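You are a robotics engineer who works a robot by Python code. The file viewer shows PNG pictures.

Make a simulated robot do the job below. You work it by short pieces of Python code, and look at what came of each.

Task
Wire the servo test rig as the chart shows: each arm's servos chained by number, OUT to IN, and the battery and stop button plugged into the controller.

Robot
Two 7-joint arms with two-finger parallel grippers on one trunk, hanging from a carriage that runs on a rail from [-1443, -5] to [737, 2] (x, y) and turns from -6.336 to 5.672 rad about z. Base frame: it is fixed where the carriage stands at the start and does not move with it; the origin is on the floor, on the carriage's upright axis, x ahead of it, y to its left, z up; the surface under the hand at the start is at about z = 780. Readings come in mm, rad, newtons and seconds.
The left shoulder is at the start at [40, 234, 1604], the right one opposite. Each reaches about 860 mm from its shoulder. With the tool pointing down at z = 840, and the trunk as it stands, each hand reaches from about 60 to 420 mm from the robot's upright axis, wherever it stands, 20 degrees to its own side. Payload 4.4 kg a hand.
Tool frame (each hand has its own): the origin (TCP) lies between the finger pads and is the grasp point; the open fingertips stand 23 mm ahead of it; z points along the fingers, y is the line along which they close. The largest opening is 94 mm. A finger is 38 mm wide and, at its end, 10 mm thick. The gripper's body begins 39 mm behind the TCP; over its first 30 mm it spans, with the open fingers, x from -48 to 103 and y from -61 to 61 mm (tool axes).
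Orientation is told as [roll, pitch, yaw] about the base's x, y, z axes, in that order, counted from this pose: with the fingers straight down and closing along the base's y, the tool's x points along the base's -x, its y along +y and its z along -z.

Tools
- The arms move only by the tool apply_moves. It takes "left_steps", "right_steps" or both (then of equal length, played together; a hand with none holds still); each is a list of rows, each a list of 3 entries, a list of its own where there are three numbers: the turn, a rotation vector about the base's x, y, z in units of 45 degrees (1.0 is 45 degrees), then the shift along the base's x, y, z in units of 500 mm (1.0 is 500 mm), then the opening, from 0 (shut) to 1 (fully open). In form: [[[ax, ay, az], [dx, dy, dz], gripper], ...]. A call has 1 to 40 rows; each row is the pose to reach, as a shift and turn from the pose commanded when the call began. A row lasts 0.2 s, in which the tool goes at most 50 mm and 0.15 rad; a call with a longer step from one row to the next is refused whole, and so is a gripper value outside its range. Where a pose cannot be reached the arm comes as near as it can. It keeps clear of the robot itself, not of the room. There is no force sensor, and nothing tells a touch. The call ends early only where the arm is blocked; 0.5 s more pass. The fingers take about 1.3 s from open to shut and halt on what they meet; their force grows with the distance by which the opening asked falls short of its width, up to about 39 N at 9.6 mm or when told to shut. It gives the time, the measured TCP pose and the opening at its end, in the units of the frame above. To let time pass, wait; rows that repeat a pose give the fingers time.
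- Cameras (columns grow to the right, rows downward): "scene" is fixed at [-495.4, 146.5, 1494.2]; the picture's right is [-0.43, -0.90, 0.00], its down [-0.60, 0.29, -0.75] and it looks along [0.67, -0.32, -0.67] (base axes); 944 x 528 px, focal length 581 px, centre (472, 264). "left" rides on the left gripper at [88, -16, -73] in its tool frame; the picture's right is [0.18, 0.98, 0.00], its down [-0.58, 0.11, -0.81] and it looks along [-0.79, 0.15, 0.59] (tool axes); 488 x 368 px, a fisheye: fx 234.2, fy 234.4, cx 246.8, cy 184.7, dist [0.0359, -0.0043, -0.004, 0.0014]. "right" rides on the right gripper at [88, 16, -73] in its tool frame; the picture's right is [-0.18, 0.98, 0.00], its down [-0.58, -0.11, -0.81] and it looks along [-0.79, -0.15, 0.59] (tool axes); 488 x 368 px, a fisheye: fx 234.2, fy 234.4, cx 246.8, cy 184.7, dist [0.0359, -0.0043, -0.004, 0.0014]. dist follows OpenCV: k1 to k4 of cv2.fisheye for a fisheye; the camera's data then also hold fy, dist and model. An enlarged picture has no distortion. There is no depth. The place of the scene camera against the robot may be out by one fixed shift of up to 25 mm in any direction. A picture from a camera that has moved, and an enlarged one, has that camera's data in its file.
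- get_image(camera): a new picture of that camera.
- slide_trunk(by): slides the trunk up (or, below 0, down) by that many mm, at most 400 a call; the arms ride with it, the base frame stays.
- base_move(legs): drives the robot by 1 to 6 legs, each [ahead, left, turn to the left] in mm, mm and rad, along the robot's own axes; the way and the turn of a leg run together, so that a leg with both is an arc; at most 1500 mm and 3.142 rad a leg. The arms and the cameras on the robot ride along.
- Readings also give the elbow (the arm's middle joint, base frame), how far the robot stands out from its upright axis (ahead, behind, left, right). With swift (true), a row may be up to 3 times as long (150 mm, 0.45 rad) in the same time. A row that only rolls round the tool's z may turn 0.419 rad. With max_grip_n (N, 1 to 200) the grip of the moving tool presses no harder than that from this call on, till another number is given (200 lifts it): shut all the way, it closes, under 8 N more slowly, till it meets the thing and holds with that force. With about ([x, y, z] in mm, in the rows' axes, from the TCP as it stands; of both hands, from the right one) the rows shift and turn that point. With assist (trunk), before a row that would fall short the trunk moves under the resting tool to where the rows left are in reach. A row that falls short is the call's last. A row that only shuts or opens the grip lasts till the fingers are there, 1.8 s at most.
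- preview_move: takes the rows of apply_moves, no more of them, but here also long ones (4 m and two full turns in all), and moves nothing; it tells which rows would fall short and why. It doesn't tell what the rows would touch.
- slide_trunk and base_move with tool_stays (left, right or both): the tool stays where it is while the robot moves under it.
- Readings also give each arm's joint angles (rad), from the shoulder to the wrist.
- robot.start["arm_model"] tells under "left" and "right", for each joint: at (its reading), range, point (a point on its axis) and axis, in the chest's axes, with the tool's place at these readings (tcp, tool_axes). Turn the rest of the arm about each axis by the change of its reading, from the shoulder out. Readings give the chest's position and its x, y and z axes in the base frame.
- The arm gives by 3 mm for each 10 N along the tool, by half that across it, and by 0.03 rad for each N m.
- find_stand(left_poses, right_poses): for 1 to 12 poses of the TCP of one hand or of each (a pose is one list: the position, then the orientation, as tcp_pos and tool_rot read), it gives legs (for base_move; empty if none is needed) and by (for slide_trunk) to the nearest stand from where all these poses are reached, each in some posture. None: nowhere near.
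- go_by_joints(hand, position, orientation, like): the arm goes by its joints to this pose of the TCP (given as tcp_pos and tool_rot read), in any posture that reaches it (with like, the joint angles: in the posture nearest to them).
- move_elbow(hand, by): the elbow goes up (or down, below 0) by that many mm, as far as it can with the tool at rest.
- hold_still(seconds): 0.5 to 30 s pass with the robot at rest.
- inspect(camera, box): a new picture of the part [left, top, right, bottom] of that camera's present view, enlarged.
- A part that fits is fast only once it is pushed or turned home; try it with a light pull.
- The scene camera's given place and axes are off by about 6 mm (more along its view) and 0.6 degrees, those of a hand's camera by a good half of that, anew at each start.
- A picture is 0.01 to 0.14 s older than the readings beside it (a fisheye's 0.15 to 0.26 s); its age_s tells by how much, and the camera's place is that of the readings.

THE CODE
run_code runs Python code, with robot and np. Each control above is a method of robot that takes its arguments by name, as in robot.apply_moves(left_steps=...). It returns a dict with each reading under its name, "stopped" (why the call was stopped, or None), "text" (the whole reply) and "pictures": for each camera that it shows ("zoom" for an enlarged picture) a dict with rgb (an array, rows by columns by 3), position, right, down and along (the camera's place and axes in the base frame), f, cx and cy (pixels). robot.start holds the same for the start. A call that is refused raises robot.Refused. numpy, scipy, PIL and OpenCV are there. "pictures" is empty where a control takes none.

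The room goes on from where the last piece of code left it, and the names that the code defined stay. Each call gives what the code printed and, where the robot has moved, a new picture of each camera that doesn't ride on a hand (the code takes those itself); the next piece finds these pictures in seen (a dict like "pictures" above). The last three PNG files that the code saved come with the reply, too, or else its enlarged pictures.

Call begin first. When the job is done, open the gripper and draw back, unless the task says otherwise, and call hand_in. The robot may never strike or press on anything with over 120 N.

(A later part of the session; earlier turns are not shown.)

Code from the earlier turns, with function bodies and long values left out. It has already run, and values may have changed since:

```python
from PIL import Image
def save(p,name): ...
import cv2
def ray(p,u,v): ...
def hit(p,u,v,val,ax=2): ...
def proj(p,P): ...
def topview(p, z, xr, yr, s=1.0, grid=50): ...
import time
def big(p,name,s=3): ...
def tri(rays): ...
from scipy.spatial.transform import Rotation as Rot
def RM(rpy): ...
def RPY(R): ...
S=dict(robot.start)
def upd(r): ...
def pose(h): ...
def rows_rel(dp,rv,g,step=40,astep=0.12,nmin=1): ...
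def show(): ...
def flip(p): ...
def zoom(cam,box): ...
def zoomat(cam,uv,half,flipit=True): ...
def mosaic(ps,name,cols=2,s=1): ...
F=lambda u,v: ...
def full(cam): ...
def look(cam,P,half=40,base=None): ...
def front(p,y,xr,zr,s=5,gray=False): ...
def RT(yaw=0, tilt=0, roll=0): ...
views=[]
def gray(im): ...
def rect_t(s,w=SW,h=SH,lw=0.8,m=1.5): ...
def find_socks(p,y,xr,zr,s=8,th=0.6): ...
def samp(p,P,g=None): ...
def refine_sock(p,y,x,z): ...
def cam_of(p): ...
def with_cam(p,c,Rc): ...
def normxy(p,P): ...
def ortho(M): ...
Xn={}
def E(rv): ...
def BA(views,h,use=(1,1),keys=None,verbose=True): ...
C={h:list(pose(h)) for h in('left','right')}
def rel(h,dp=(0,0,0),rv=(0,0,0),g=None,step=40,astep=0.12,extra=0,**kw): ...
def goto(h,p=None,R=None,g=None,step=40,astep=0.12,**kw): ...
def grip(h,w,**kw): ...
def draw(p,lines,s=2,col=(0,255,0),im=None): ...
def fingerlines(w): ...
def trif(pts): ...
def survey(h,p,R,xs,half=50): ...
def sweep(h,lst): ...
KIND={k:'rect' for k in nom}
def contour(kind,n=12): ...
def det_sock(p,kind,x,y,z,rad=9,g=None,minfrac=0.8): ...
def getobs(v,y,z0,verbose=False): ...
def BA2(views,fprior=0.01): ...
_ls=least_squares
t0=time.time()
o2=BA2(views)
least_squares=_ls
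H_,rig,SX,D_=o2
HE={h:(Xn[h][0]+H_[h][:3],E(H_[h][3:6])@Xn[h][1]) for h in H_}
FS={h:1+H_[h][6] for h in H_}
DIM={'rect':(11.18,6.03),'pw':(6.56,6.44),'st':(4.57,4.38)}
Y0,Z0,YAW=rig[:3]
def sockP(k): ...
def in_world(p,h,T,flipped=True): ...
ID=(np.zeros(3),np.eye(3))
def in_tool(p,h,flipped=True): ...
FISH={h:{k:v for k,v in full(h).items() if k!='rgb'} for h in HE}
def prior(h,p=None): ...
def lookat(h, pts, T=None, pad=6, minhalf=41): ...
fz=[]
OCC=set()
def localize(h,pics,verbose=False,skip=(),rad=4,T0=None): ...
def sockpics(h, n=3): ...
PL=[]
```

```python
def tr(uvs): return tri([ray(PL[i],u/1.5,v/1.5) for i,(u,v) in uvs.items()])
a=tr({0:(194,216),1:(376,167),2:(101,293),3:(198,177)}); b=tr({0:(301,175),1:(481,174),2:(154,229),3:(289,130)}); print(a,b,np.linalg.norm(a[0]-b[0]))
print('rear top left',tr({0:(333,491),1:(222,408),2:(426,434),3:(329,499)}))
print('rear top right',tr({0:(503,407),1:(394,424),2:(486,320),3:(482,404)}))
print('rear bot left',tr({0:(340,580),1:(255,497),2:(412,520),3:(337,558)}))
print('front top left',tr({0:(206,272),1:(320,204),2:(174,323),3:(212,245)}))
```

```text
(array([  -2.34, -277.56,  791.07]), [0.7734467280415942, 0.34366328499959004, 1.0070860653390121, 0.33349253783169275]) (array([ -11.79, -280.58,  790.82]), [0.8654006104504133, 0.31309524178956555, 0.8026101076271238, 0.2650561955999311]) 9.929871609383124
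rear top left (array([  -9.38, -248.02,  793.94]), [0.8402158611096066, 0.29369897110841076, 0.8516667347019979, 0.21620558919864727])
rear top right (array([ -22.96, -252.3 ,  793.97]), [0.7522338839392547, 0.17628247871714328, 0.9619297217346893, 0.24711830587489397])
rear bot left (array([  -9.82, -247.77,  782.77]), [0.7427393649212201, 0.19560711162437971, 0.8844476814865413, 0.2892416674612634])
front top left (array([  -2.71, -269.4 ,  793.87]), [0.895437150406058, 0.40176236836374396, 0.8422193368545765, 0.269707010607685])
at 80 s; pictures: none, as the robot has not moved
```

```python
from scipy.spatial import ConvexHull
def _sph():
    P=[]
    for a in np.radians([0,22.5,45,67.5,90]):
        for b in (np.radians([0,22.5,45,67.5,90]) if a<1.5 else [0]): P.append([np.cos(a)*np.cos(b),np.cos(a)*np.sin(b),np.sin(a)])
    return np.array(P)
SPH=_sph(); SG=np.array([[a,b,c] for a in(1,-1) for b in(1,-1) for c in(1,-1)],float)
def rbox(c,hs,r): return (np.array(c)+(SG[:,None,:]*(np.array(hs)-r+SPH*r)[None]).reshape(-1,3))
def rev(prof,n=24):
    t=np.arange(n)*2*np.pi/n; return np.concatenate([np.c_[np.full(n,u),r*np.cos(t),r*np.sin(t)] for u,r in prof])
PD={'rect':dict(L=24,W=16,H=13,r=1.5,l=8.5,w=10,h=5,b0=3.8,b1=2.5,bl=9)}
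def parts(kind,d=None):
    d=d or PD[kind]
    body=rbox([-d['L']/2,0,0],[d['L']/2,d['W']/2,d['H']/2],d['r'])
    if kind=='rect': tip=rbox([d['l']/2,0,0],[d['l']/2,d['w']/2,d['h']/2],0.3)
    else: tip=rev([(0,d['w']/2),(d['l']-d['c'],d['w']/2),(d['l'],d['h']/2)])
    boot=rev([(-d['L'],d['b0']),(-d['L']-d['bl'],d['b1'])])
    cable=rev([(-d['L']-d['bl'],2.2),(-d['L']-d['bl']-15,2.8)],8)
    return [body,tip,boot,cable]
def occl(eqs,o,P,eps=0.15):
    # is the segment o->P cut by the convex body (before P)?
    D=P-o; n=np.linalg.norm(D,axis=1); a=eqs[:,:3]@o+eqs[:,3]+0.05; b=D@eqs[:,:3].T
    with np.errstate(all='ignore'): t=-a[None]/b
    t0=np.where(b<0,t,-np.inf).max(1); t1=np.where(b>0,t,np.inf).min(1)
    return (t0<t1)&(t0<1-eps/n)&(t1>0)
def heq(V): return np.unique(ConvexHull(V).equations.round(4),axis=0)
FC={'right':0.9,'left':-0.5}
def fingerboxes(h,w):
    out=[]
    for sg in(1,-1):
        out.append(np.array([[x,FC[h]+sg*(w/2+t),z] for x in(-19.3,19.3) for t in(0.0,13) for z in(-45,23.3)]))
    out.append(np.array([[x,y,z] for x in(-22,22) for y in(-60,60) for z in(-80,-39)],float))
    return out
def lab(p,sig=1.0): 
    a=cv2.cvtColor(np.ascontiguousarray(p['rgb']).astype(np.uint8),cv2.COLOR_RGB2LAB).astype(np.float32); a[...,1:]*=2.0
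    return cv2.GaussianBlur(a,(0,0),sig)
def silh(p,Vs,occ=(),step=5,use=(0,1,2),eqs=None):
    # Vs: parts in the picture's frame
    o=np.array(p['position']); eqs=eqs or [heq(V) for V in Vs]; out=[]
    for k in use:
        uv=proj(p,Vs[k]); hv=ConvexHull(uv).vertices; hn=np.roll(hv,-1); e=uv[hn]-uv[hv]; ln=np.linalg.norm(e,axis=1); cs=np.r_[0,np.cumsum(ln)]
        s=np.arange(0,cs[-1],step); j=np.searchsorted(cs,s,'right')-1; t=(s-cs[j])/ln[j]
        n=np.c_[e[j,1],-e[j,0]]/ln[j,None]; P=Vs[k][hv[j]]*(1-t[:,None])+Vs[k][hn[j]]*t[:,None]
        ok=np.ones(len(s),bool)
        for m,q in enumerate(eqs):
            if m!=k: ok&=~occl(q,o,P)
        for q in occ: ok&=~occl(q,o,P)
        q=proj(p,P); H_,W_=p['rgb'].shape[:2]; ok&=(q>6).all(1)&(q[:,0]<W_-6)&(q[:,1]<H_-6)
        out.append((k,hv[j][ok],hn[j][ok],t[ok],n[ok]))
    return out
def spts(Vs,sl): return np.concatenate([Vs[k][i]*(1-t[:,None])+Vs[k][j]*t[:,None] for k,i,j,t,n in sl]),np.concatenate([s[4] for s in sl]),np.concatenate([np.full(len(s[3]),s[0]) for s in sl])
def search(L,uv,n,rng):
    t=np.arange(-rng-1,rng+1.01,0.5); Q=uv[:,None]+n[:,None]*t[None,:,None]-.5
    pr=cv2.remap(L,Q[...,0].astype(np.float32),Q[...,1].astype(np.float32),cv2.INTER_LINEAR,borderMode=cv2.BORDER_REPLICATE)
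    g=np.linalg.norm(pr[:,4:]-pr[:,:-4],axis=2); t=t[2:-2]
    gg=g*np.exp(-(t/(rng*1.2))**2); i=np.clip(gg.argmax(1),1,len(t)-2); r=np.arange(len(i))
    a,b,c=g[r,i-1],g[r,i],g[r,i+1]; off=np.clip(0.5*(a-c)/(a-2*b+c-1e-6),-1,1)*0.5
    return t[i]+off,b
def fit_model(pics,model,x0,sig,occs=None,rngs=(14,8,5,3,3),use=(0,1,2),verbose=False):
    # model(x,i) -> parts in the frame of picture i; prior N(x0,sig)
    x0=np.array(x0,float); sig=np.array(sig,float); x=x0.copy(); Ls=[lab(p) for p in pics]
    for rng in rngs:
        data=[]
        for i,p in enumerate(pics):
            Vs=model(x,i); sl=silh(p,Vs,occs[i] if occs else (),use=use); P,n,kk=spts(Vs,sl); uv=proj(p,P)
            e,st=search(Ls[i],uv,n,rng); data.append((sl,n,((uv*n).sum(1)+e),np.clip(st/12,0,1)**2,kk))
        def res(x): return np.concatenate([(proj(p,spts(model(x,i),d[0])[0])*d[1]).sum(1)-d[2] for i,(p,d) in enumerate(zip(pics,data))])
        w0=np.concatenate([d[3] for d in data]); r0=res(x); J=np.stack([(res(x+np.eye(len(x))[j]*sig[j]*0.01)-r0)/0.01 for j in range(len(x))],1)
        dx=np.zeros(len(x))
        for it in range(8):
            r=r0+J@dx; w=w0/(1+(r/max(0.7,rng/(3+it)))**2)**2/(1.5**2)
            A=J.T@(J*w[:,None])+np.eye(len(x)); dx=-np.linalg.solve(A,J.T@(w*r0)+(x-x0)/sig)
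        x=x+dx*sig
    r=res(x); sd=np.sqrt(np.diag(np.linalg.inv(A)))*sig; kk=np.concatenate([d[4] for d in data])
    q={k:(int((kk==k).sum()),round(float(((abs(r)<1.2)&(w0>0.3))[kk==k].mean()),2)) for k in use if (kk==k).any()}
    return x,sd,q
def overlay(p,Vs,occ=(),s=1.5,im=None,col=(0,255,0)):
    if im is None: im=cv2.resize(np.ascontiguousarray(p['rgb']).astype(np.uint8),None,fx=s,fy=s,interpolation=cv2.INTER_CUBIC)
    P,n,_=spts(Vs,silh(p,Vs,occ))
    for u,v in proj(p,P)*s-.5: cv2.circle(im,(int(u*16),int(v*16)),12,col,-1,cv2.LINE_AA,4)
    return im
def plugR(yaw,pitch=0,roll=0):
    # yaw 0: tip points to -y
    return Rot.from_euler('ZYX',[yaw-np.pi/2,pitch,roll]).as_matrix()
def place(Vs,p,R): return [V@R.T+p for V in Vs]
dn=['L','W','H','r','l','w','h','b0','b1','bl']
def mdl(x,i): return place(parts('rect',dict(zip(dn,x[6:16]))),x[:3]+x[16+3*i:19+3*i],plugR(*x[3:6]))
x0=np.r_[-9.3,-271,788.4,0.3,0,0,[PD['rect'][k] for k in dn],np.zeros(12)]; sg=np.r_[2,2,2,.1,.03,.03,[1.5]*10,[0.5]*12]
x,sd,q=fit_model(PL,mdl,x0,sg,rngs=(16,12,8,5,3,3,3)); print(x[:6],dict(zip(dn,x[6:16].round(2))),x[16:],sd[:16],q)
mosaic([overlay(p,mdl(x,i)) for i,p in enumerate(PL)],'a.png')
```

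```text
[  -9.27 -272.02  788.65    0.3     0.      0.  ] {'L': np.float64(24.01), 'W': np.float64(15.64), 'H': np.float64(12.32), 'r': np.float64(1.32), 'l': np.float64(7.23), 'w': np.float64(9.94), 'h': np.float64(5.29), 'b0': np.float64(3.67), 'b1': np.float64(2.45), 'bl': np.float64(7.87)} [-0.15  0.96  0.02  0.17 -0.06  0.04 -0.06 -1.01  0.16  0.03  0.06 -0.2 ] [0.25 0.4  0.54 0.   0.   0.01 0.11 0.09 0.15 0.14 0.1  0.09 0.2  0.04 0.05 0.12] {0: (495, 0.95), 1: (120, 0.77), 2: (178, 0.93)}
at 80 s; pictures: a.png
```

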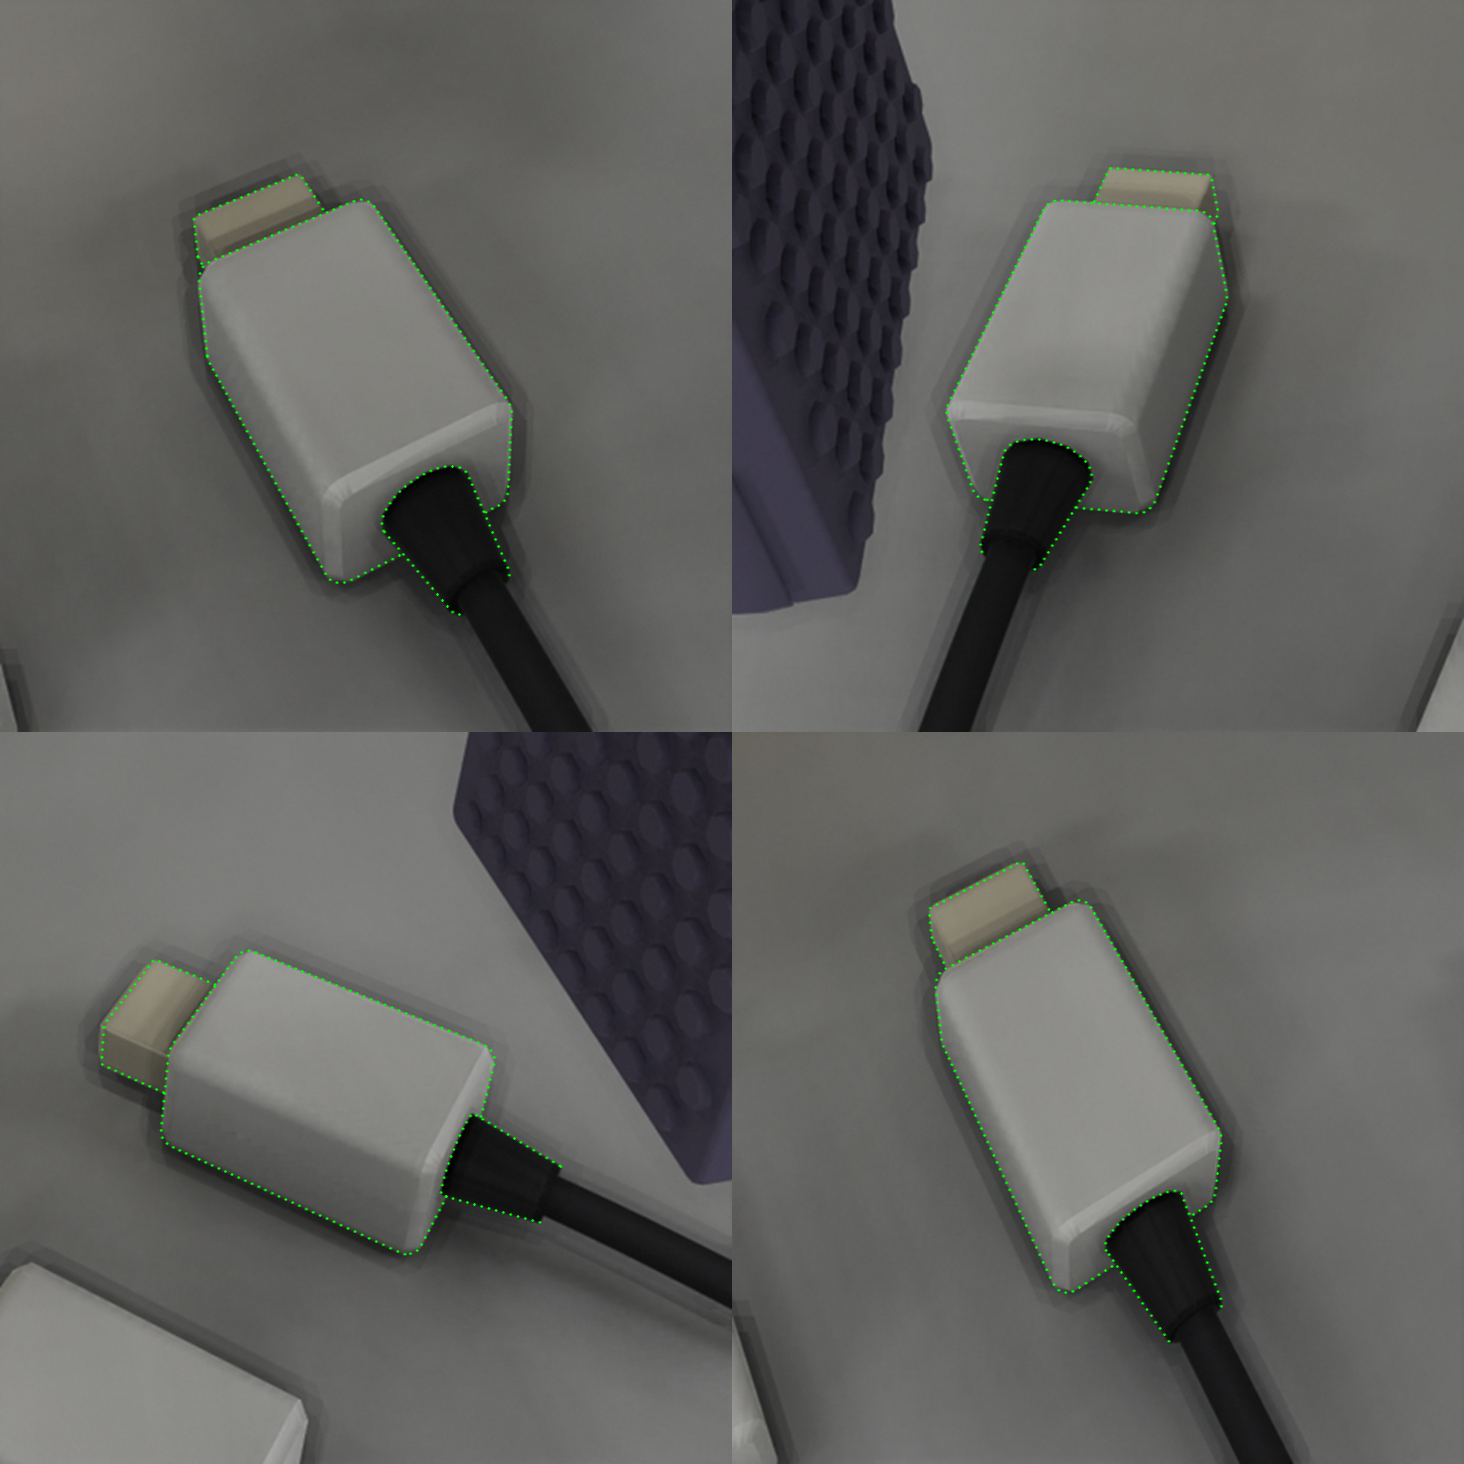

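```python
PD['rect']=dict(zip(dn,x[6:16])); xp=x[:6].copy()
def stereo(h,P,poses):
    out=[]
    for p,a in poses:
        goto(h,p,RT(*a),g=1.0,extra=2)
        T=localize(h,sockpics(h,4),True)
        z=lookat(h,[P],T); w=in_world(z,h,T); w['occ']=[heq(V@T[1].T+T[0]) for V in fingerboxes(h,94)]; out.append(w)
    return out
PL2=stereo('right',[-13,-262,790],[([-15,-280,850],(0,0.3,0)),([-50,-280,855],(0.65,0.2,0)),([20,-280,855],(-0.6,0.2,0)),([-15,-290,890],(0,-0.1,0))])
def mdl(x,i): return place(parts('rect',dict(zip(dn,x[6:16]))),x[:3]+x[16+3*i:19+3*i],plugR(*x[3:6]))
x0=np.r_[xp,[PD['rect'][k] for k in dn],np.zeros(12)]; sg=np.r_[2,2,2,.1,.005,.005,[1.0]*10,[0.2]*12]
x,sd,q=fit_model(PL2,mdl,x0,sg,occs=[p['occ'] for p in PL2],rngs=(16,12,8,5,3,3,3)); print(x[:6],dict(zip(dn,x[6:16].round(2).tolist())),x[16:],sd[:16],q)
mosaic([overlay(p,mdl(x,i),p['occ'],1) for i,p in enumerate(PL2)],'a.png')
PY=stereo('right',[70,-215,790],[([70,-260,855],(0,0.2,0)),([40,-255,855],(0.55,0.15,0)),([110,-255,855],(-0.5,0.15,0))])
PR=stereo('right',[150,-272,790],[([150,-285,855],(0,0.2,0)),([115,-285,855],(0.6,0.2,0)),([180,-285,855],(-0.5,0.2,0))])
mosaic(PY+PR,'b.png',3)
```

```text
loc ['stop', '6i', '6o'] T [ -15.34 -280.55  848.72] corr [-0.34 -0.21 -1.15] [0.4  1.76 0.8 ] cost 6.8 true-cmd [-0.34 -0.55 -1.28] [ 1.89 -0.84 -0.94]
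loc ['stop', '6i', '6o'] T [ -50.44 -281.79  855.97] corr [-0.09 -0.22 -0.13] [0.06 1.81 1.02] cost 4.1 true-cmd [-0.44 -1.79  0.97] [ 3.15  3.21 -0.03]
loc ['6i', '6o', '5i', '5o'] T [  19.94 -279.96  854.59] corr [ 1.07 -0.34 -0.51] [ 0.13 -0.94 -0.28] cost 3.3 true-cmd [-0.06  0.04 -0.41] [-1.71 -6.47 -8.6 ]
loc ['stop', '6i', '6o'] T [ -14.16 -289.96  889.34] corr [ 0.19 -0.39 -1.37] [ 0.42 -1.79 -1.57] cost 8.7 true-cmd [ 0.84  0.04 -0.66] [ 1.36 -2.55  0.41]
[  -9.34 -272.63  787.13    0.3     0.      0.  ] {'L': 24.11, 'W': 15.78, 'H': 12.24, 'r': 1.28, 'l': 7.19, 'w': 10.01, 'h': 5.31, 'b0': 3.64, 'b1': 2.53, 'bl': 7.89} [ 0.16  0.15 -0.04  0.01  0.19 -0.05 -0.04 -0.37  0.08 -0.13  0.02 -0.01] [0.11 0.15 0.21 0.   0.   0.   0.07 0.07 0.13 0.12 0.09 0.09 0.17 0.04 0.05 0.1 ] {0: (481, 0.92), 1: (115, 0.75), 2: (178, 0.92)}
loc ['ST', 'B', 'stop'] T [  69.35 -260.01  852.37] corr [ 0.16  0.96 -0.63] [0.43 0.16 0.27] cost 4.5 true-cmd [-0.65 -0.01 -2.63] [ 0.88 -6.14 -5.11]
loc ['ST', 'B', 'stop'] T [  40.34 -255.57  855.39] corr [ 0.12 -1.05 -0.36] [0.06 1.4  0.27] cost 4.9 true-cmd [ 0.34 -0.57  0.39] [ 2.57 -1.1  -4.56]
loc ['B', 'stop'] T [ 108.34 -255.17  854.19] corr [-0.53 -0.36  0.26] [-0.13 -0.27 -0.1 ] cost 2.0 true-cmd [-1.66 -0.17 -0.81] [-6.34 -4.92 -2.8 ]
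loc ['A', 'PW', 'ST', 'B'] T [ 149.44 -286.13  854.09] corr [-0.13 -1.61  0.7 ] [-0.3   0.05  0.69] cost 8.1 true-cmd [-0.56 -1.13 -0.91] [5.28 1.02 0.86]
loc ['A', 'PW', 'ST', 'B'] T [ 114.67 -285.64  855.34] corr [-0.37 -2.18  0.71] [-0.43  1.21  0.59] cost 12.8 true-cmd [-0.33 -0.64  0.34] [1.1  0.09 0.82]
loc ['A', 'PW', 'ST', 'B'] T [ 179.2  -285.54  853.81] corr [-0.68 -0.63 -0.86] [ 0.26 -1.17  0.21] cost 5.3 true-cmd [-0.8  -0.54 -1.19] [-0.58 -5.53 -1.97]
at 99 s; pictures: scene, a.png, b.png
```

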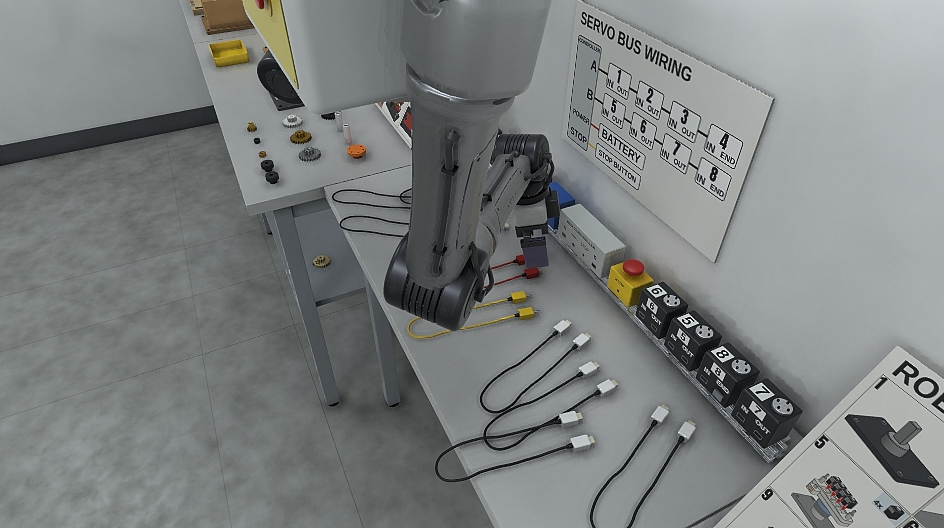

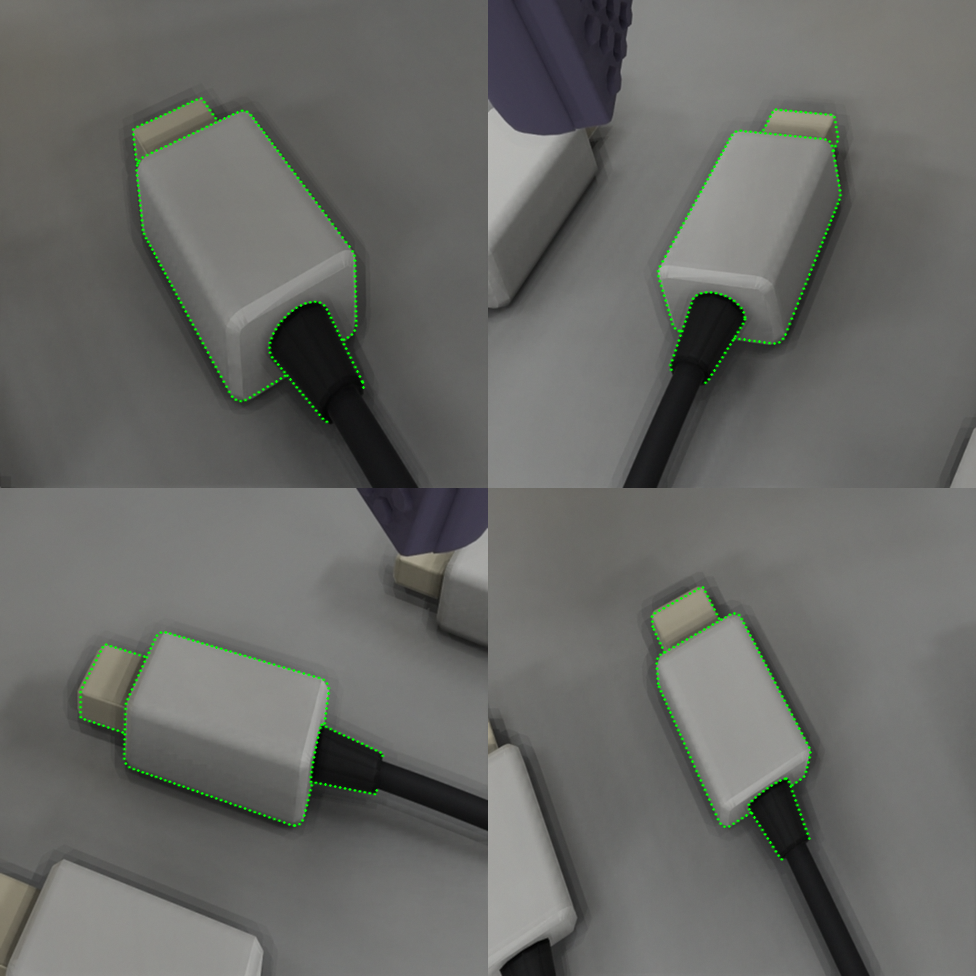

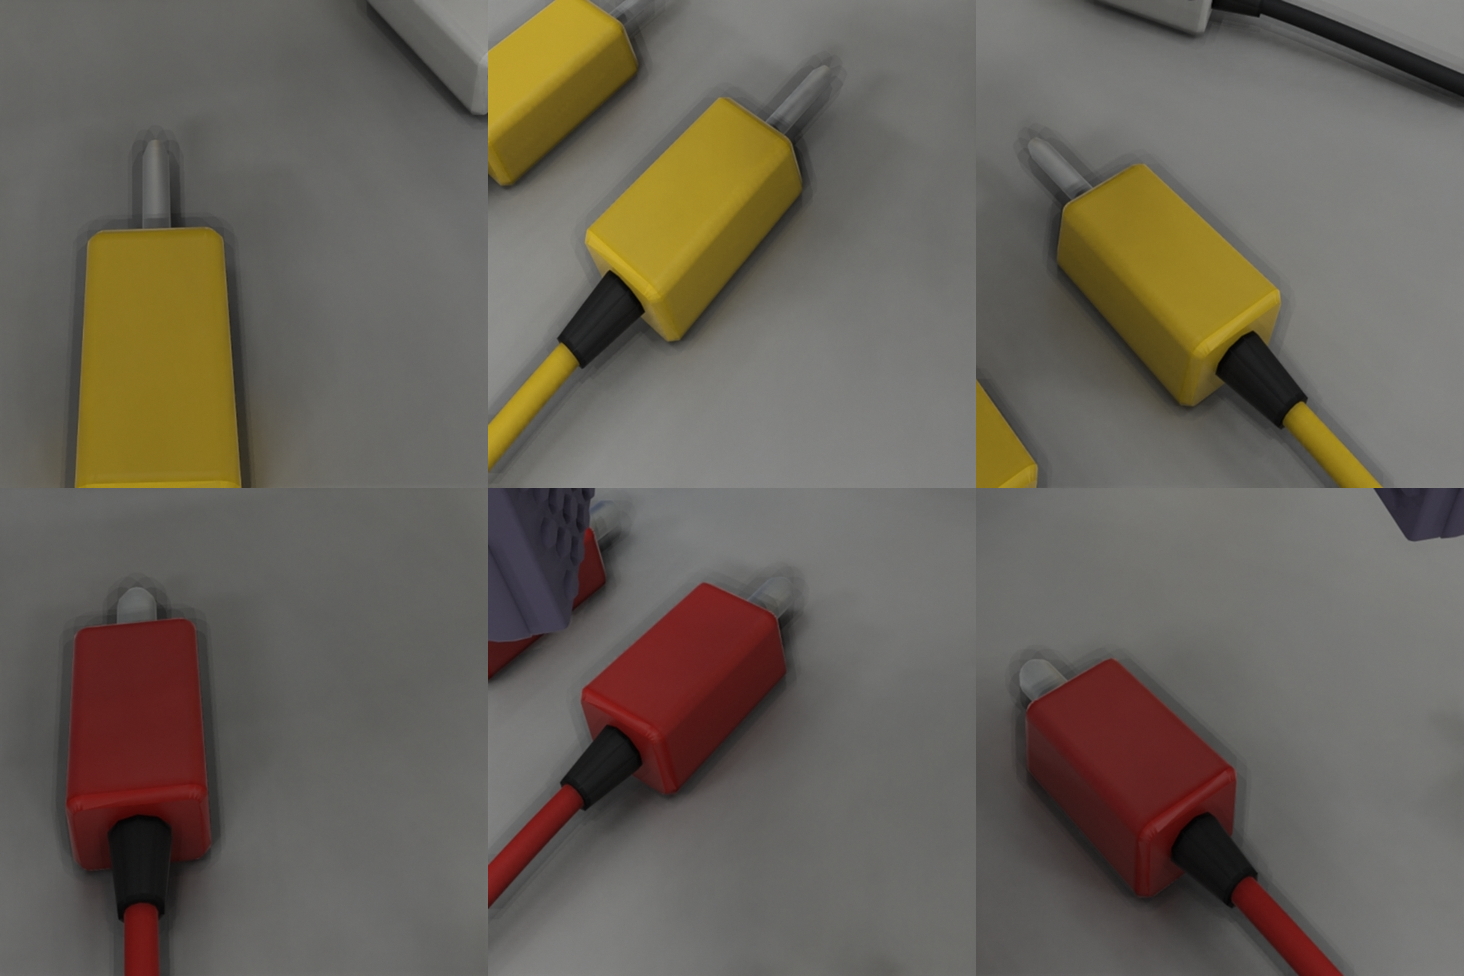

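```python
PD['rect']=dict(zip(dn,x[6:16].tolist())); ZT=781.0
PD['pw']=dict(L=24,W=16,H=14,r=1.3,l=9.5,w=5.5,h=3.5,c=1.5,b0=3.64,b1=2.53,bl=7.9)
PD['st']=dict(L=24,W=16,H=13,r=1.3,l=14,w=3.5,h=1.5,c=2.5,b0=3.64,b1=2.53,bl=7.9)
def init_from(p,kind,uv_front,uv_rear):
    a=hit(p,*uv_front,ZT+PD[kind]['H']); b=hit(p,*uv_rear,ZT+PD[kind]['H']); d=a-b
    return np.r_[a[:2],ZT+PD[kind]['H']/2,np.arctan2(d[0],-d[1])]
ims=[]
for kind,PP,i0 in [('st',PY,init_from(PY[0],'st',(155,229),(158,483))),('pw',PR,init_from(PR[0],'pw',(135,135),(138,308)))]:
    dn2=list(PD[kind])
    def mdl(x,i): return place(parts(kind,dict(zip(dn2,x[6:17]))),x[:3]+x[17+3*i:20+3*i],plugR(*x[3:6]))
    x0=np.r_[i0,0,0,[PD[kind][k] for k in dn2],np.zeros(9)]; sg=np.r_[2,2,2,.1,.005,.005,1,1,2,.3,1,.2,.5,.5,.2,.2,.3,[0.2]*9]
    x,sd,q=fit_model(PP,mdl,x0,sg,occs=[p['occ'] for p in PP],rngs=(20,16,12,8,5,3,3,3)); print(x[:6],dict(zip(dn2,x[6:17].round(2).tolist())),x[17:],sd[:17],q)
    ims+=[overlay(p,mdl(x,i),p['occ'],1) for i,p in enumerate(PP)]; PD[kind]=dict(zip(dn2,x[6:17].tolist()))
mosaic(ims,'a.png',3)
```

```text
[  77.11 -224.43  787.24   -0.19   -0.     -0.  ] {'L': 24.26, 'W': 15.95, 'H': 12.29, 'r': 1.53, 'l': 14.07, 'w': 3.52, 'h': 1.51, 'c': 2.47, 'b0': 3.63, 'b1': 2.49, 'bl': 7.96} [ 0.01  0.03  0.02  0.01  0.19  0.02 -0.01 -0.23 -0.04] [0.12 0.16 0.25 0.   0.   0.   0.08 0.06 0.18 0.12 0.4  0.05 0.4  0.42 0.04 0.05 0.14] {0: (378, 0.97), 1: (110, 0.81), 2: (93, 1.0)}
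[ 161.69 -284.94  787.15   -0.11   -0.     -0.  ] {'L': 24.13, 'W': 15.76, 'H': 12.39, 'r': 1.53, 'l': 8.92, 'w': 5.53, 'h': 3.45, 'c': 1.58, 'b0': 3.66, 'b1': 2.5, 'bl': 7.94} [-0.06 -0.01 -0.01  0.03  0.23 -0.04  0.04 -0.25  0.04] [0.12 0.2  0.24 0.   0.   0.   0.08 0.06 0.14 0.1  0.22 0.09 0.38 0.25 0.04 0.05 0.16] {0: (370, 0.93), 1: (59, 0.75), 2: (139, 0.96)}
at 99 s; pictures: a.png
```

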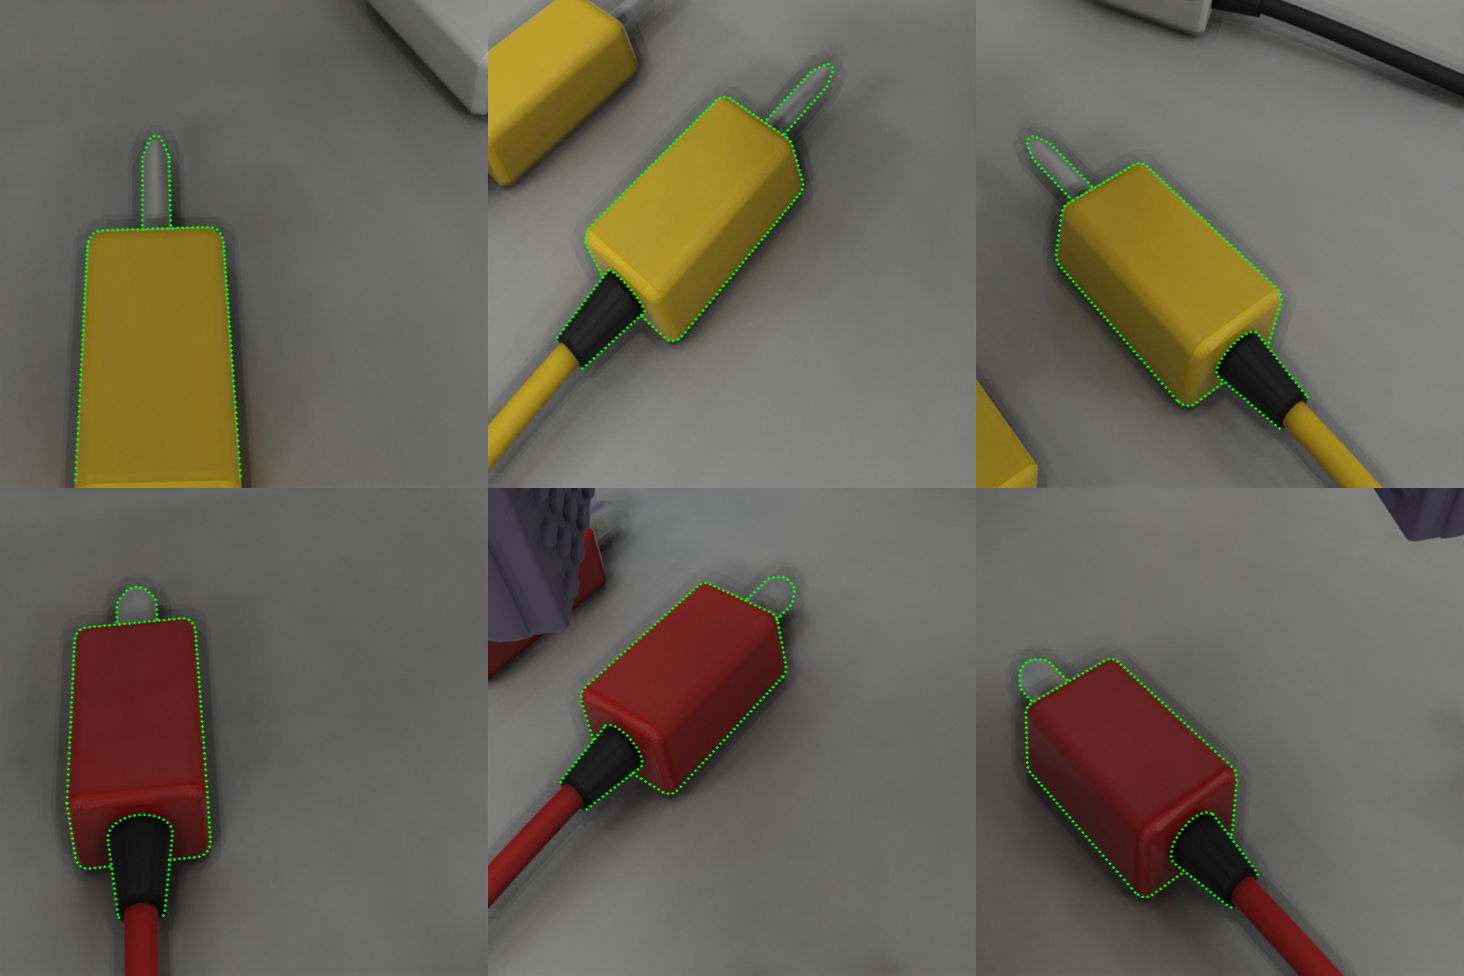

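```python
def topmap(pics,z,xr,yr,s):
    xs=xr[1]-(np.arange(int((xr[1]-xr[0])*s))+.5)/s; ys=yr[0]+(np.arange(int((yr[1]-yr[0])*s))+.5)/s
    X,Y=np.meshgrid(xs,ys); P=np.stack([X,Y,np.full_like(X,z)],-1); out=np.zeros(X.shape+(3,),np.uint8); best=np.zeros(X.shape)
    for p in pics:
        uv=(proj(p,P)-.5).astype(np.float32); H_,W_=p['rgb'].shape[:2]; dep=(P-p['position'])@np.array(p['along'])
        ok=(uv[...,0]>0)&(uv[...,0]<W_-1)&(uv[...,1]>0)&(uv[...,1]<H_-1)&(dep>0)
        for q in p.get('occ',()): ok&=~occl(q,np.array(p['position']),P[::4,::4].reshape(-1,3)).reshape(P[::4,::4].shape[:2]).repeat(4,0).repeat(4,1)[:X.shape[0],:X.shape[1]]
        sc_=np.where(ok,1e3/np.linalg.norm(P-p['position'],axis=-1)+p['f']*1e-5,0); m=sc_>best
        im=cv2.remap(np.ascontiguousarray(p['rgb']).astype(np.uint8),uv[...,0],uv[...,1],cv2.INTER_CUBIC); out[m]=im[m]; best[m]=sc_[m]
    for x in range(int(np.ceil(xr[0]/50))*50,int(xr[1]),50):
        c=int((xr[1]-x)*s); cv2.putText(out,str(x),(c-12,22),0,0.4,(0,255,0),1)
        for y in range(int(np.ceil(yr[0]/50))*50,int(yr[1]),50): cv2.drawMarker(out,(c,int((y-yr[0])*s)),(0,255,0),cv2.MARKER_CROSS,5)
    for y in range(int(np.ceil(yr[0]/50))*50,int(yr[1]),50): cv2.putText(out,str(y),(2,int((y-yr[0])*s)+4),0,0.4,(0,255,0),1)
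    return out
def tiles(h,boxes=([70,0,200,130],[180,0,310,130],[290,0,420,130],[90,90,250,200],[240,90,400,200])):
    out=[]
    for b in boxes:
        z=flip(zoom(h,b)[0]); T=prior(h,z); w=in_world(z,h,T)
        w['occ']=[heq(V@T[1].T+T[0]) for V in fingerboxes(h,S[h+'_grip_width'])]; out.append(w)
    return out
def overview(h,xs,z=1000,y=-150,tilt=-0.35):
    pics=[]
    for x in xs:
        goto(h,[x,y,z],RT(0,tilt),g=1.0); pics+=tiles(h)
    return pics
print(robot.preview_move(right_steps=rows_rel(np.array([-60,-150,1000])-C['right'][0],Rot.from_matrix(RT(0,-0.35)@C['right'][1].T).as_rotvec(),1.0))['text'])
print(robot.preview_move(left_steps=rows_rel(np.array([400,-150,1000])-C['left'][0],Rot.from_matrix(RT(0,-0.35)@C['left'][1].T).as_rotvec(),1.0))['text'])
show()
```

```text
every row is in reach
every row is in reach
t 99.3
left_tcp_pos [329.9, -230.1, 919.6]
left_tool_rot [0.002, 0.0, -1.572]
left_grip_width 30.1
left_joint angles [-0.195, 0.545, -0.63, 2.189, 0.302, -1.688, 0.773]
left_elbow [550.6, 11.4, 1076.3]
right_tcp_pos [180.6, -284.6, 854.0]
right_tool_rot [0.005, -0.198, -2.075]
right_grip_width 94.0
right_joint angles [-0.129, -0.12, -0.731, 1.62, -0.363, -1.532, 1.243]
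right_elbow [-29.3, -18.6, 1033.2]
robot x, y, heading [143.7, 0.1, -1.545]
stands out [334.0, 94.0, 493.0, 298.0]
chest position [139.7, 0.1, 1402.5]
trunk travel left (down, up) [-541.0, 229.0]
at 99 s; pictures: scene
```

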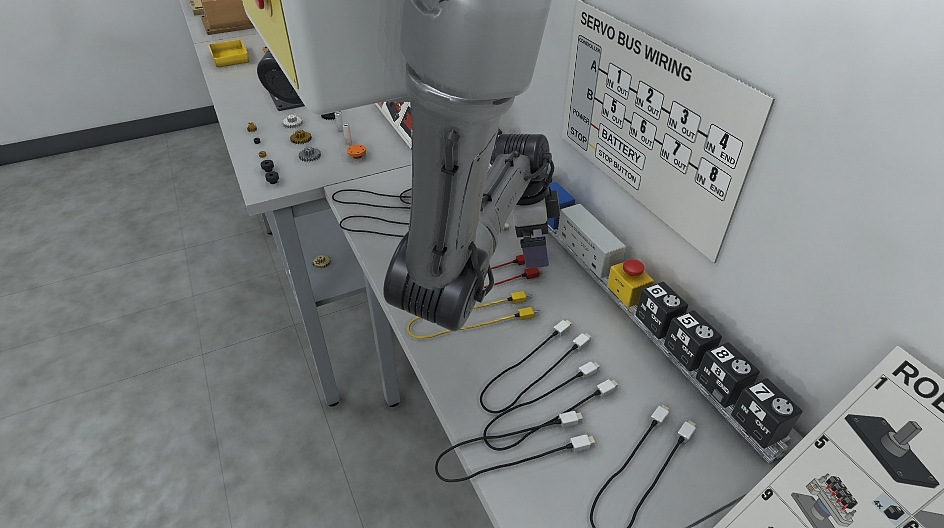

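```python
goto('right',[100,-250,900],RT(0,0))
OV=overview('right',[50,-130],z=980,y=-185)
OV+=overview('left',[280,430],z=980,y=-185)
Image.fromarray(topmap(OV,787,(-330,130),(-380,60),3)).save('a.png')
Image.fromarray(topmap(OV,787,(130,610),(-380,60),3)).save('b.png')
show()
```

```text
t 106.0
left_tcp_pos [427.2, -181.4, 980.2]
left_tool_rot [-0.002, 0.352, -1.57]
left_grip_width 94.1
left_joint angles [0.059, 1.066, -0.869, 2.306, 0.963, -1.611, 1.016]
left_elbow [690.3, -58.6, 1203.4]
right_tcp_pos [-128.8, -183.2, 978.6]
right_tool_rot [0.002, 0.352, -1.572]
right_grip_width 94.0
right_joint angles [0.079, 1.068, -0.937, 2.328, 0.946, -1.576, 1.11]
right_elbow [-407.6, -86.2, 1203.4]
robot x, y, heading [143.7, 0.1, -1.545]
stands out [309.0, 94.0, 628.0, 627.0]
chest position [139.6, 0.2, 1404.4]
trunk travel left (down, up) [-541.0, 229.0]
at 106 s; pictures: scene, a.png, b.png
```

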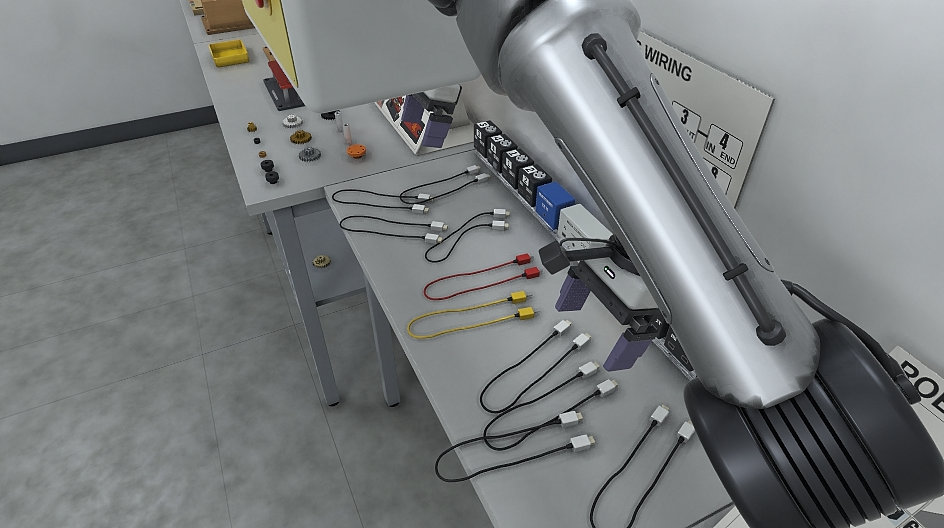

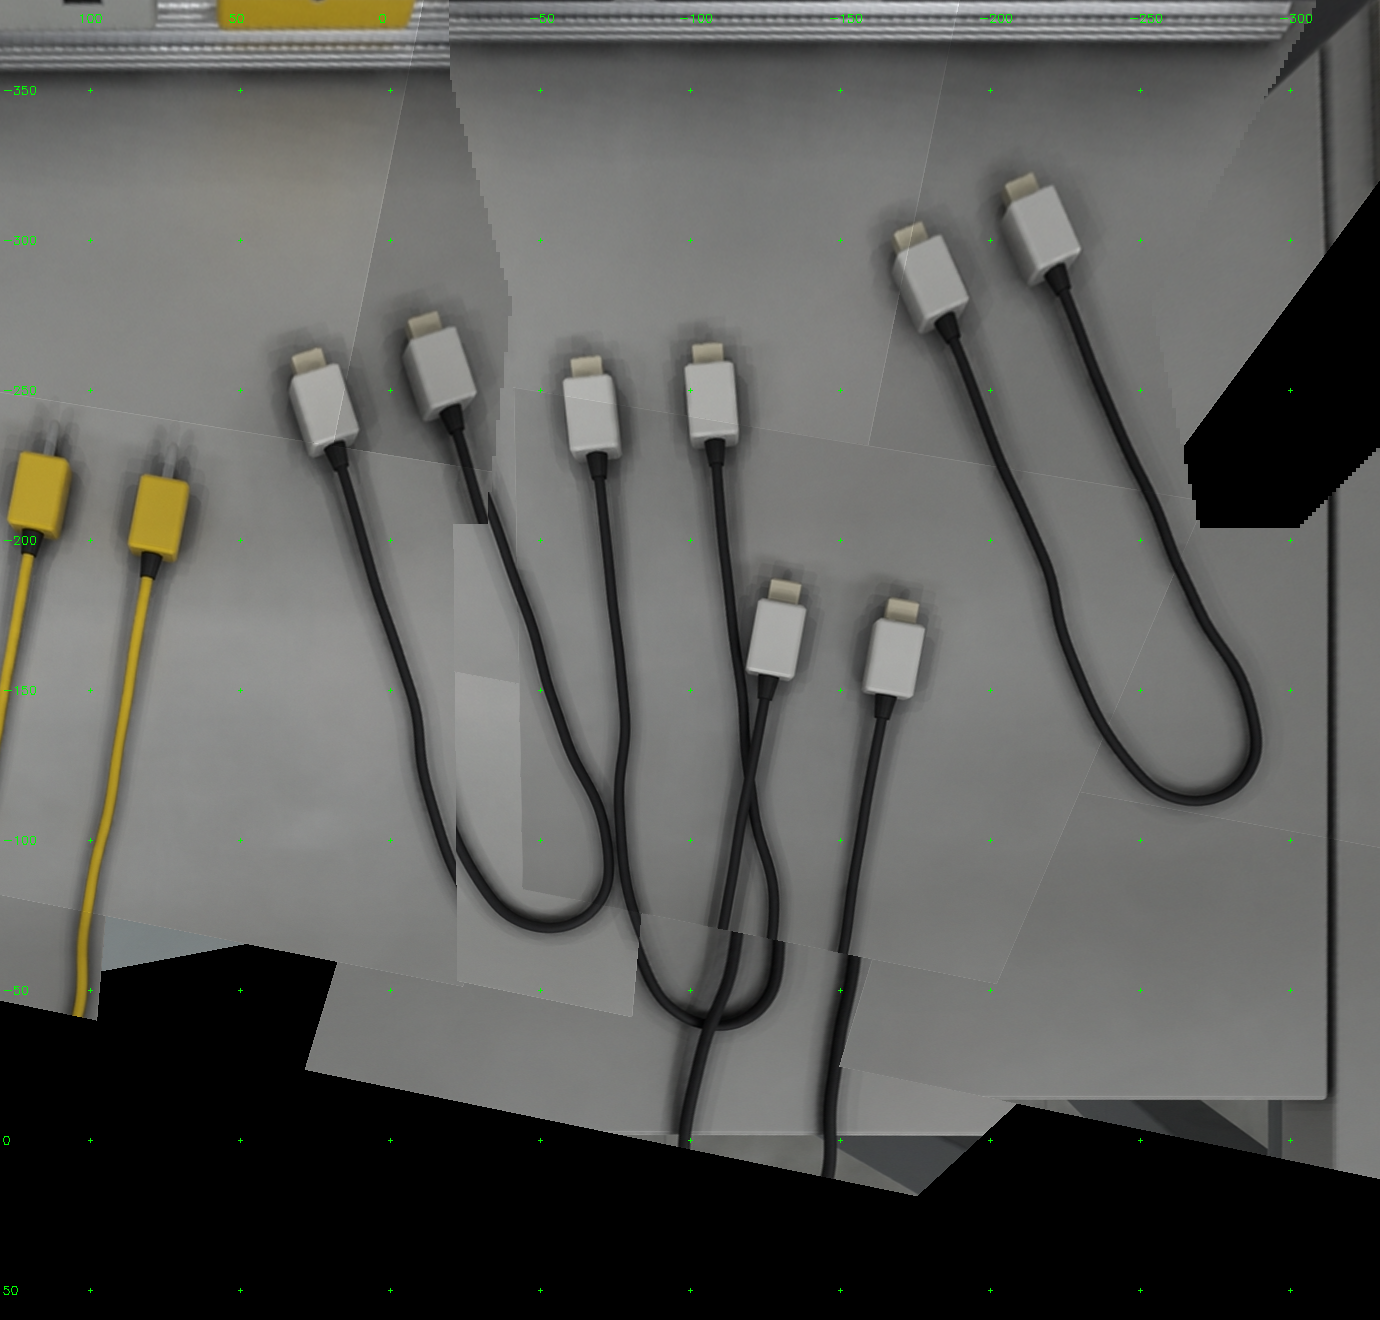

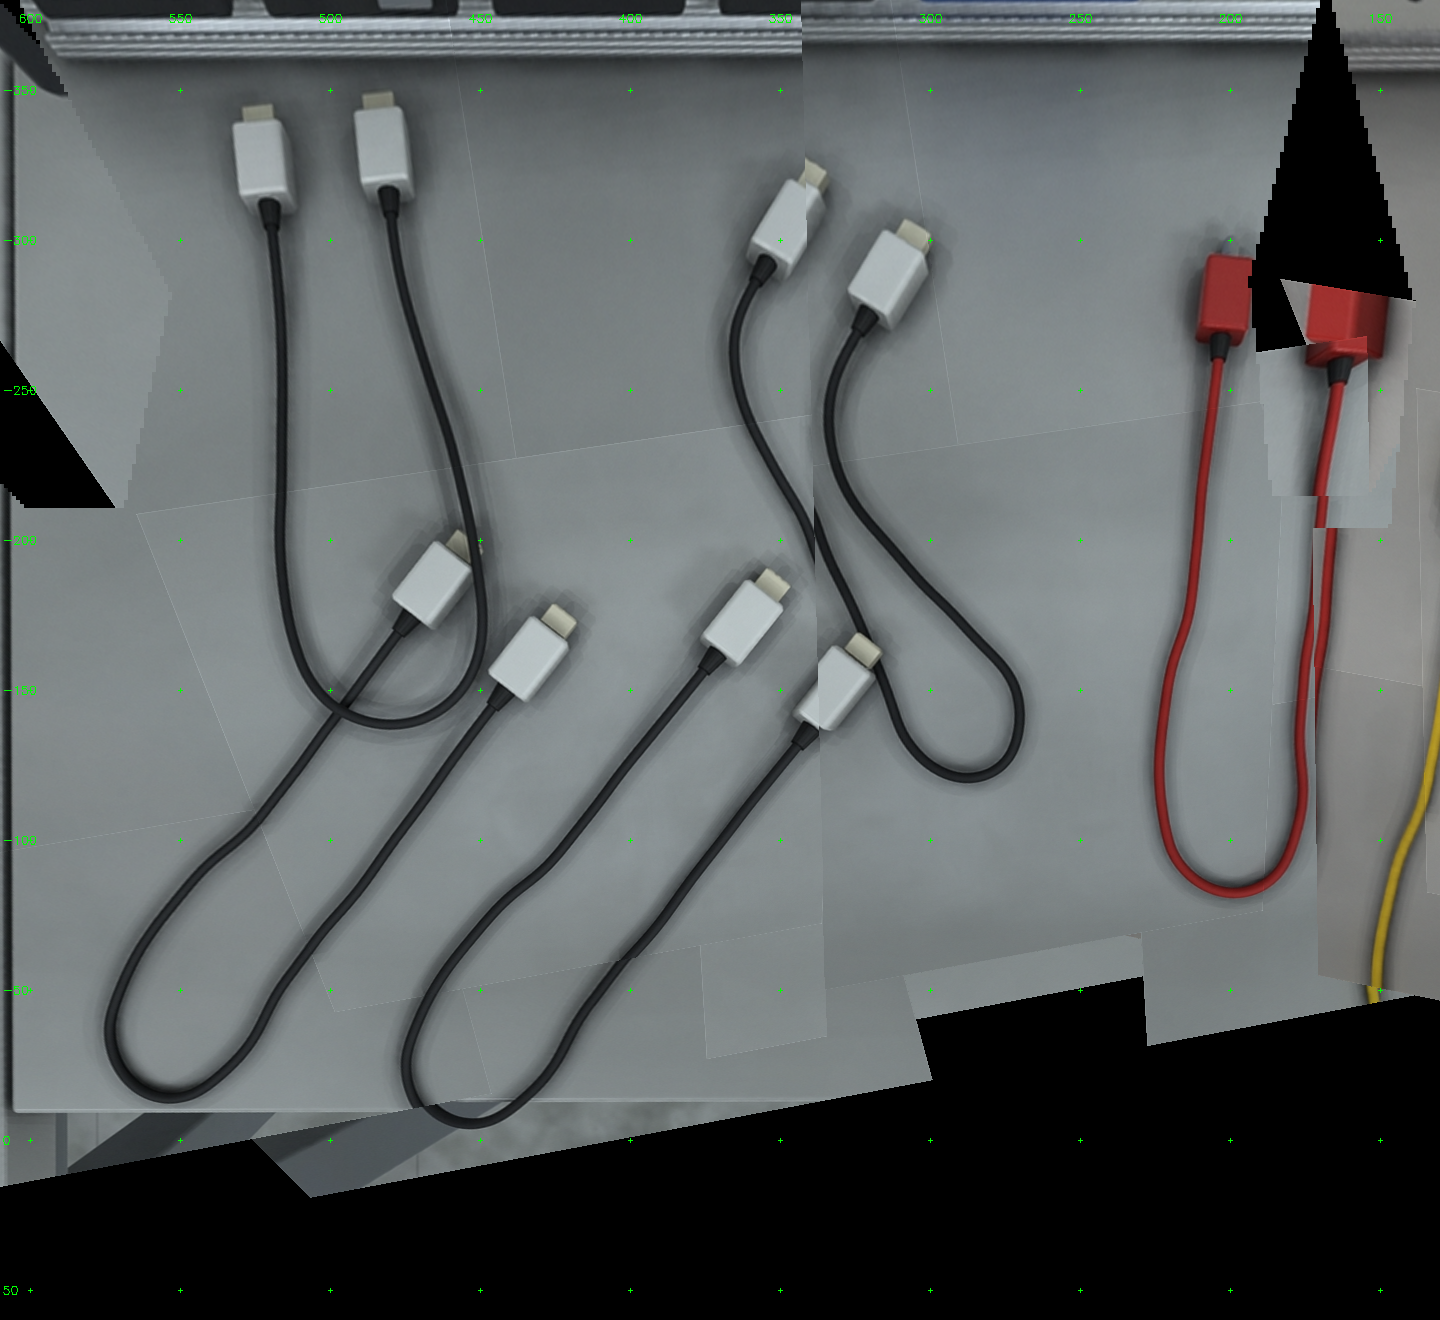

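```python
goto('right',[0,-260,950],RT(0,0.15)); T=prior('right')
zA=in_world(lookat('right',[[110,-359,810],[-70,-359,900]],T),'right',T)
im=front(zA,-358.6,(-90,130),(790,900),5)
for z in range(790,900,10): r_=int((900-z)*5); cv2.line(im,(0,r_),(12,r_),(0,255,0),1); cv2.putText(im,str(z),(14,r_+4),0,0.4,(0,255,0),1)
Image.fromarray(im).save('a.png')
goto('right',[40,-270,880],RT(0,0),g=20/94)
Rl=RT(-np.pi/2+0.25,0.3); pl_=[230,-250,905]
goto('left',[350,-240,920],RT(-0.5,0.2),g=1.0)
print(robot.preview_move(left_steps=rows_rel(np.array(pl_)-C['left'][0],Rot.from_matrix(Rl@C['left'][1].T).as_rotvec(),1.0))['text'])
show()
```

```text
every row is in reach
t 110.8
left_tcp_pos [349.4, -238.8, 920.6]
left_tool_rot [0.002, -0.205, -2.071]
left_grip_width 94.1
left_joint angles [0.072, 0.887, -1.056, 2.222, 0.337, -1.283, 0.653]
left_elbow [647.0, -61.5, 1146.0]
right_tcp_pos [40.5, -270.1, 881.1]
right_tool_rot [0.004, -0.001, -1.572]
right_grip_width 19.3
right_joint angles [0.211, 0.522, -1.131, 1.953, 0.408, -1.557, 1.178]
right_elbow [-253.4, -132.3, 1077.8]
robot x, y, heading [143.7, 0.1, -1.545]
stands out [319.0, 94.0, 585.0, 472.0]
chest position [139.8, 0.2, 1403.9]
trunk travel left (down, up) [-541.0, 229.0]
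at 111 s; pictures: scene, a.png
```

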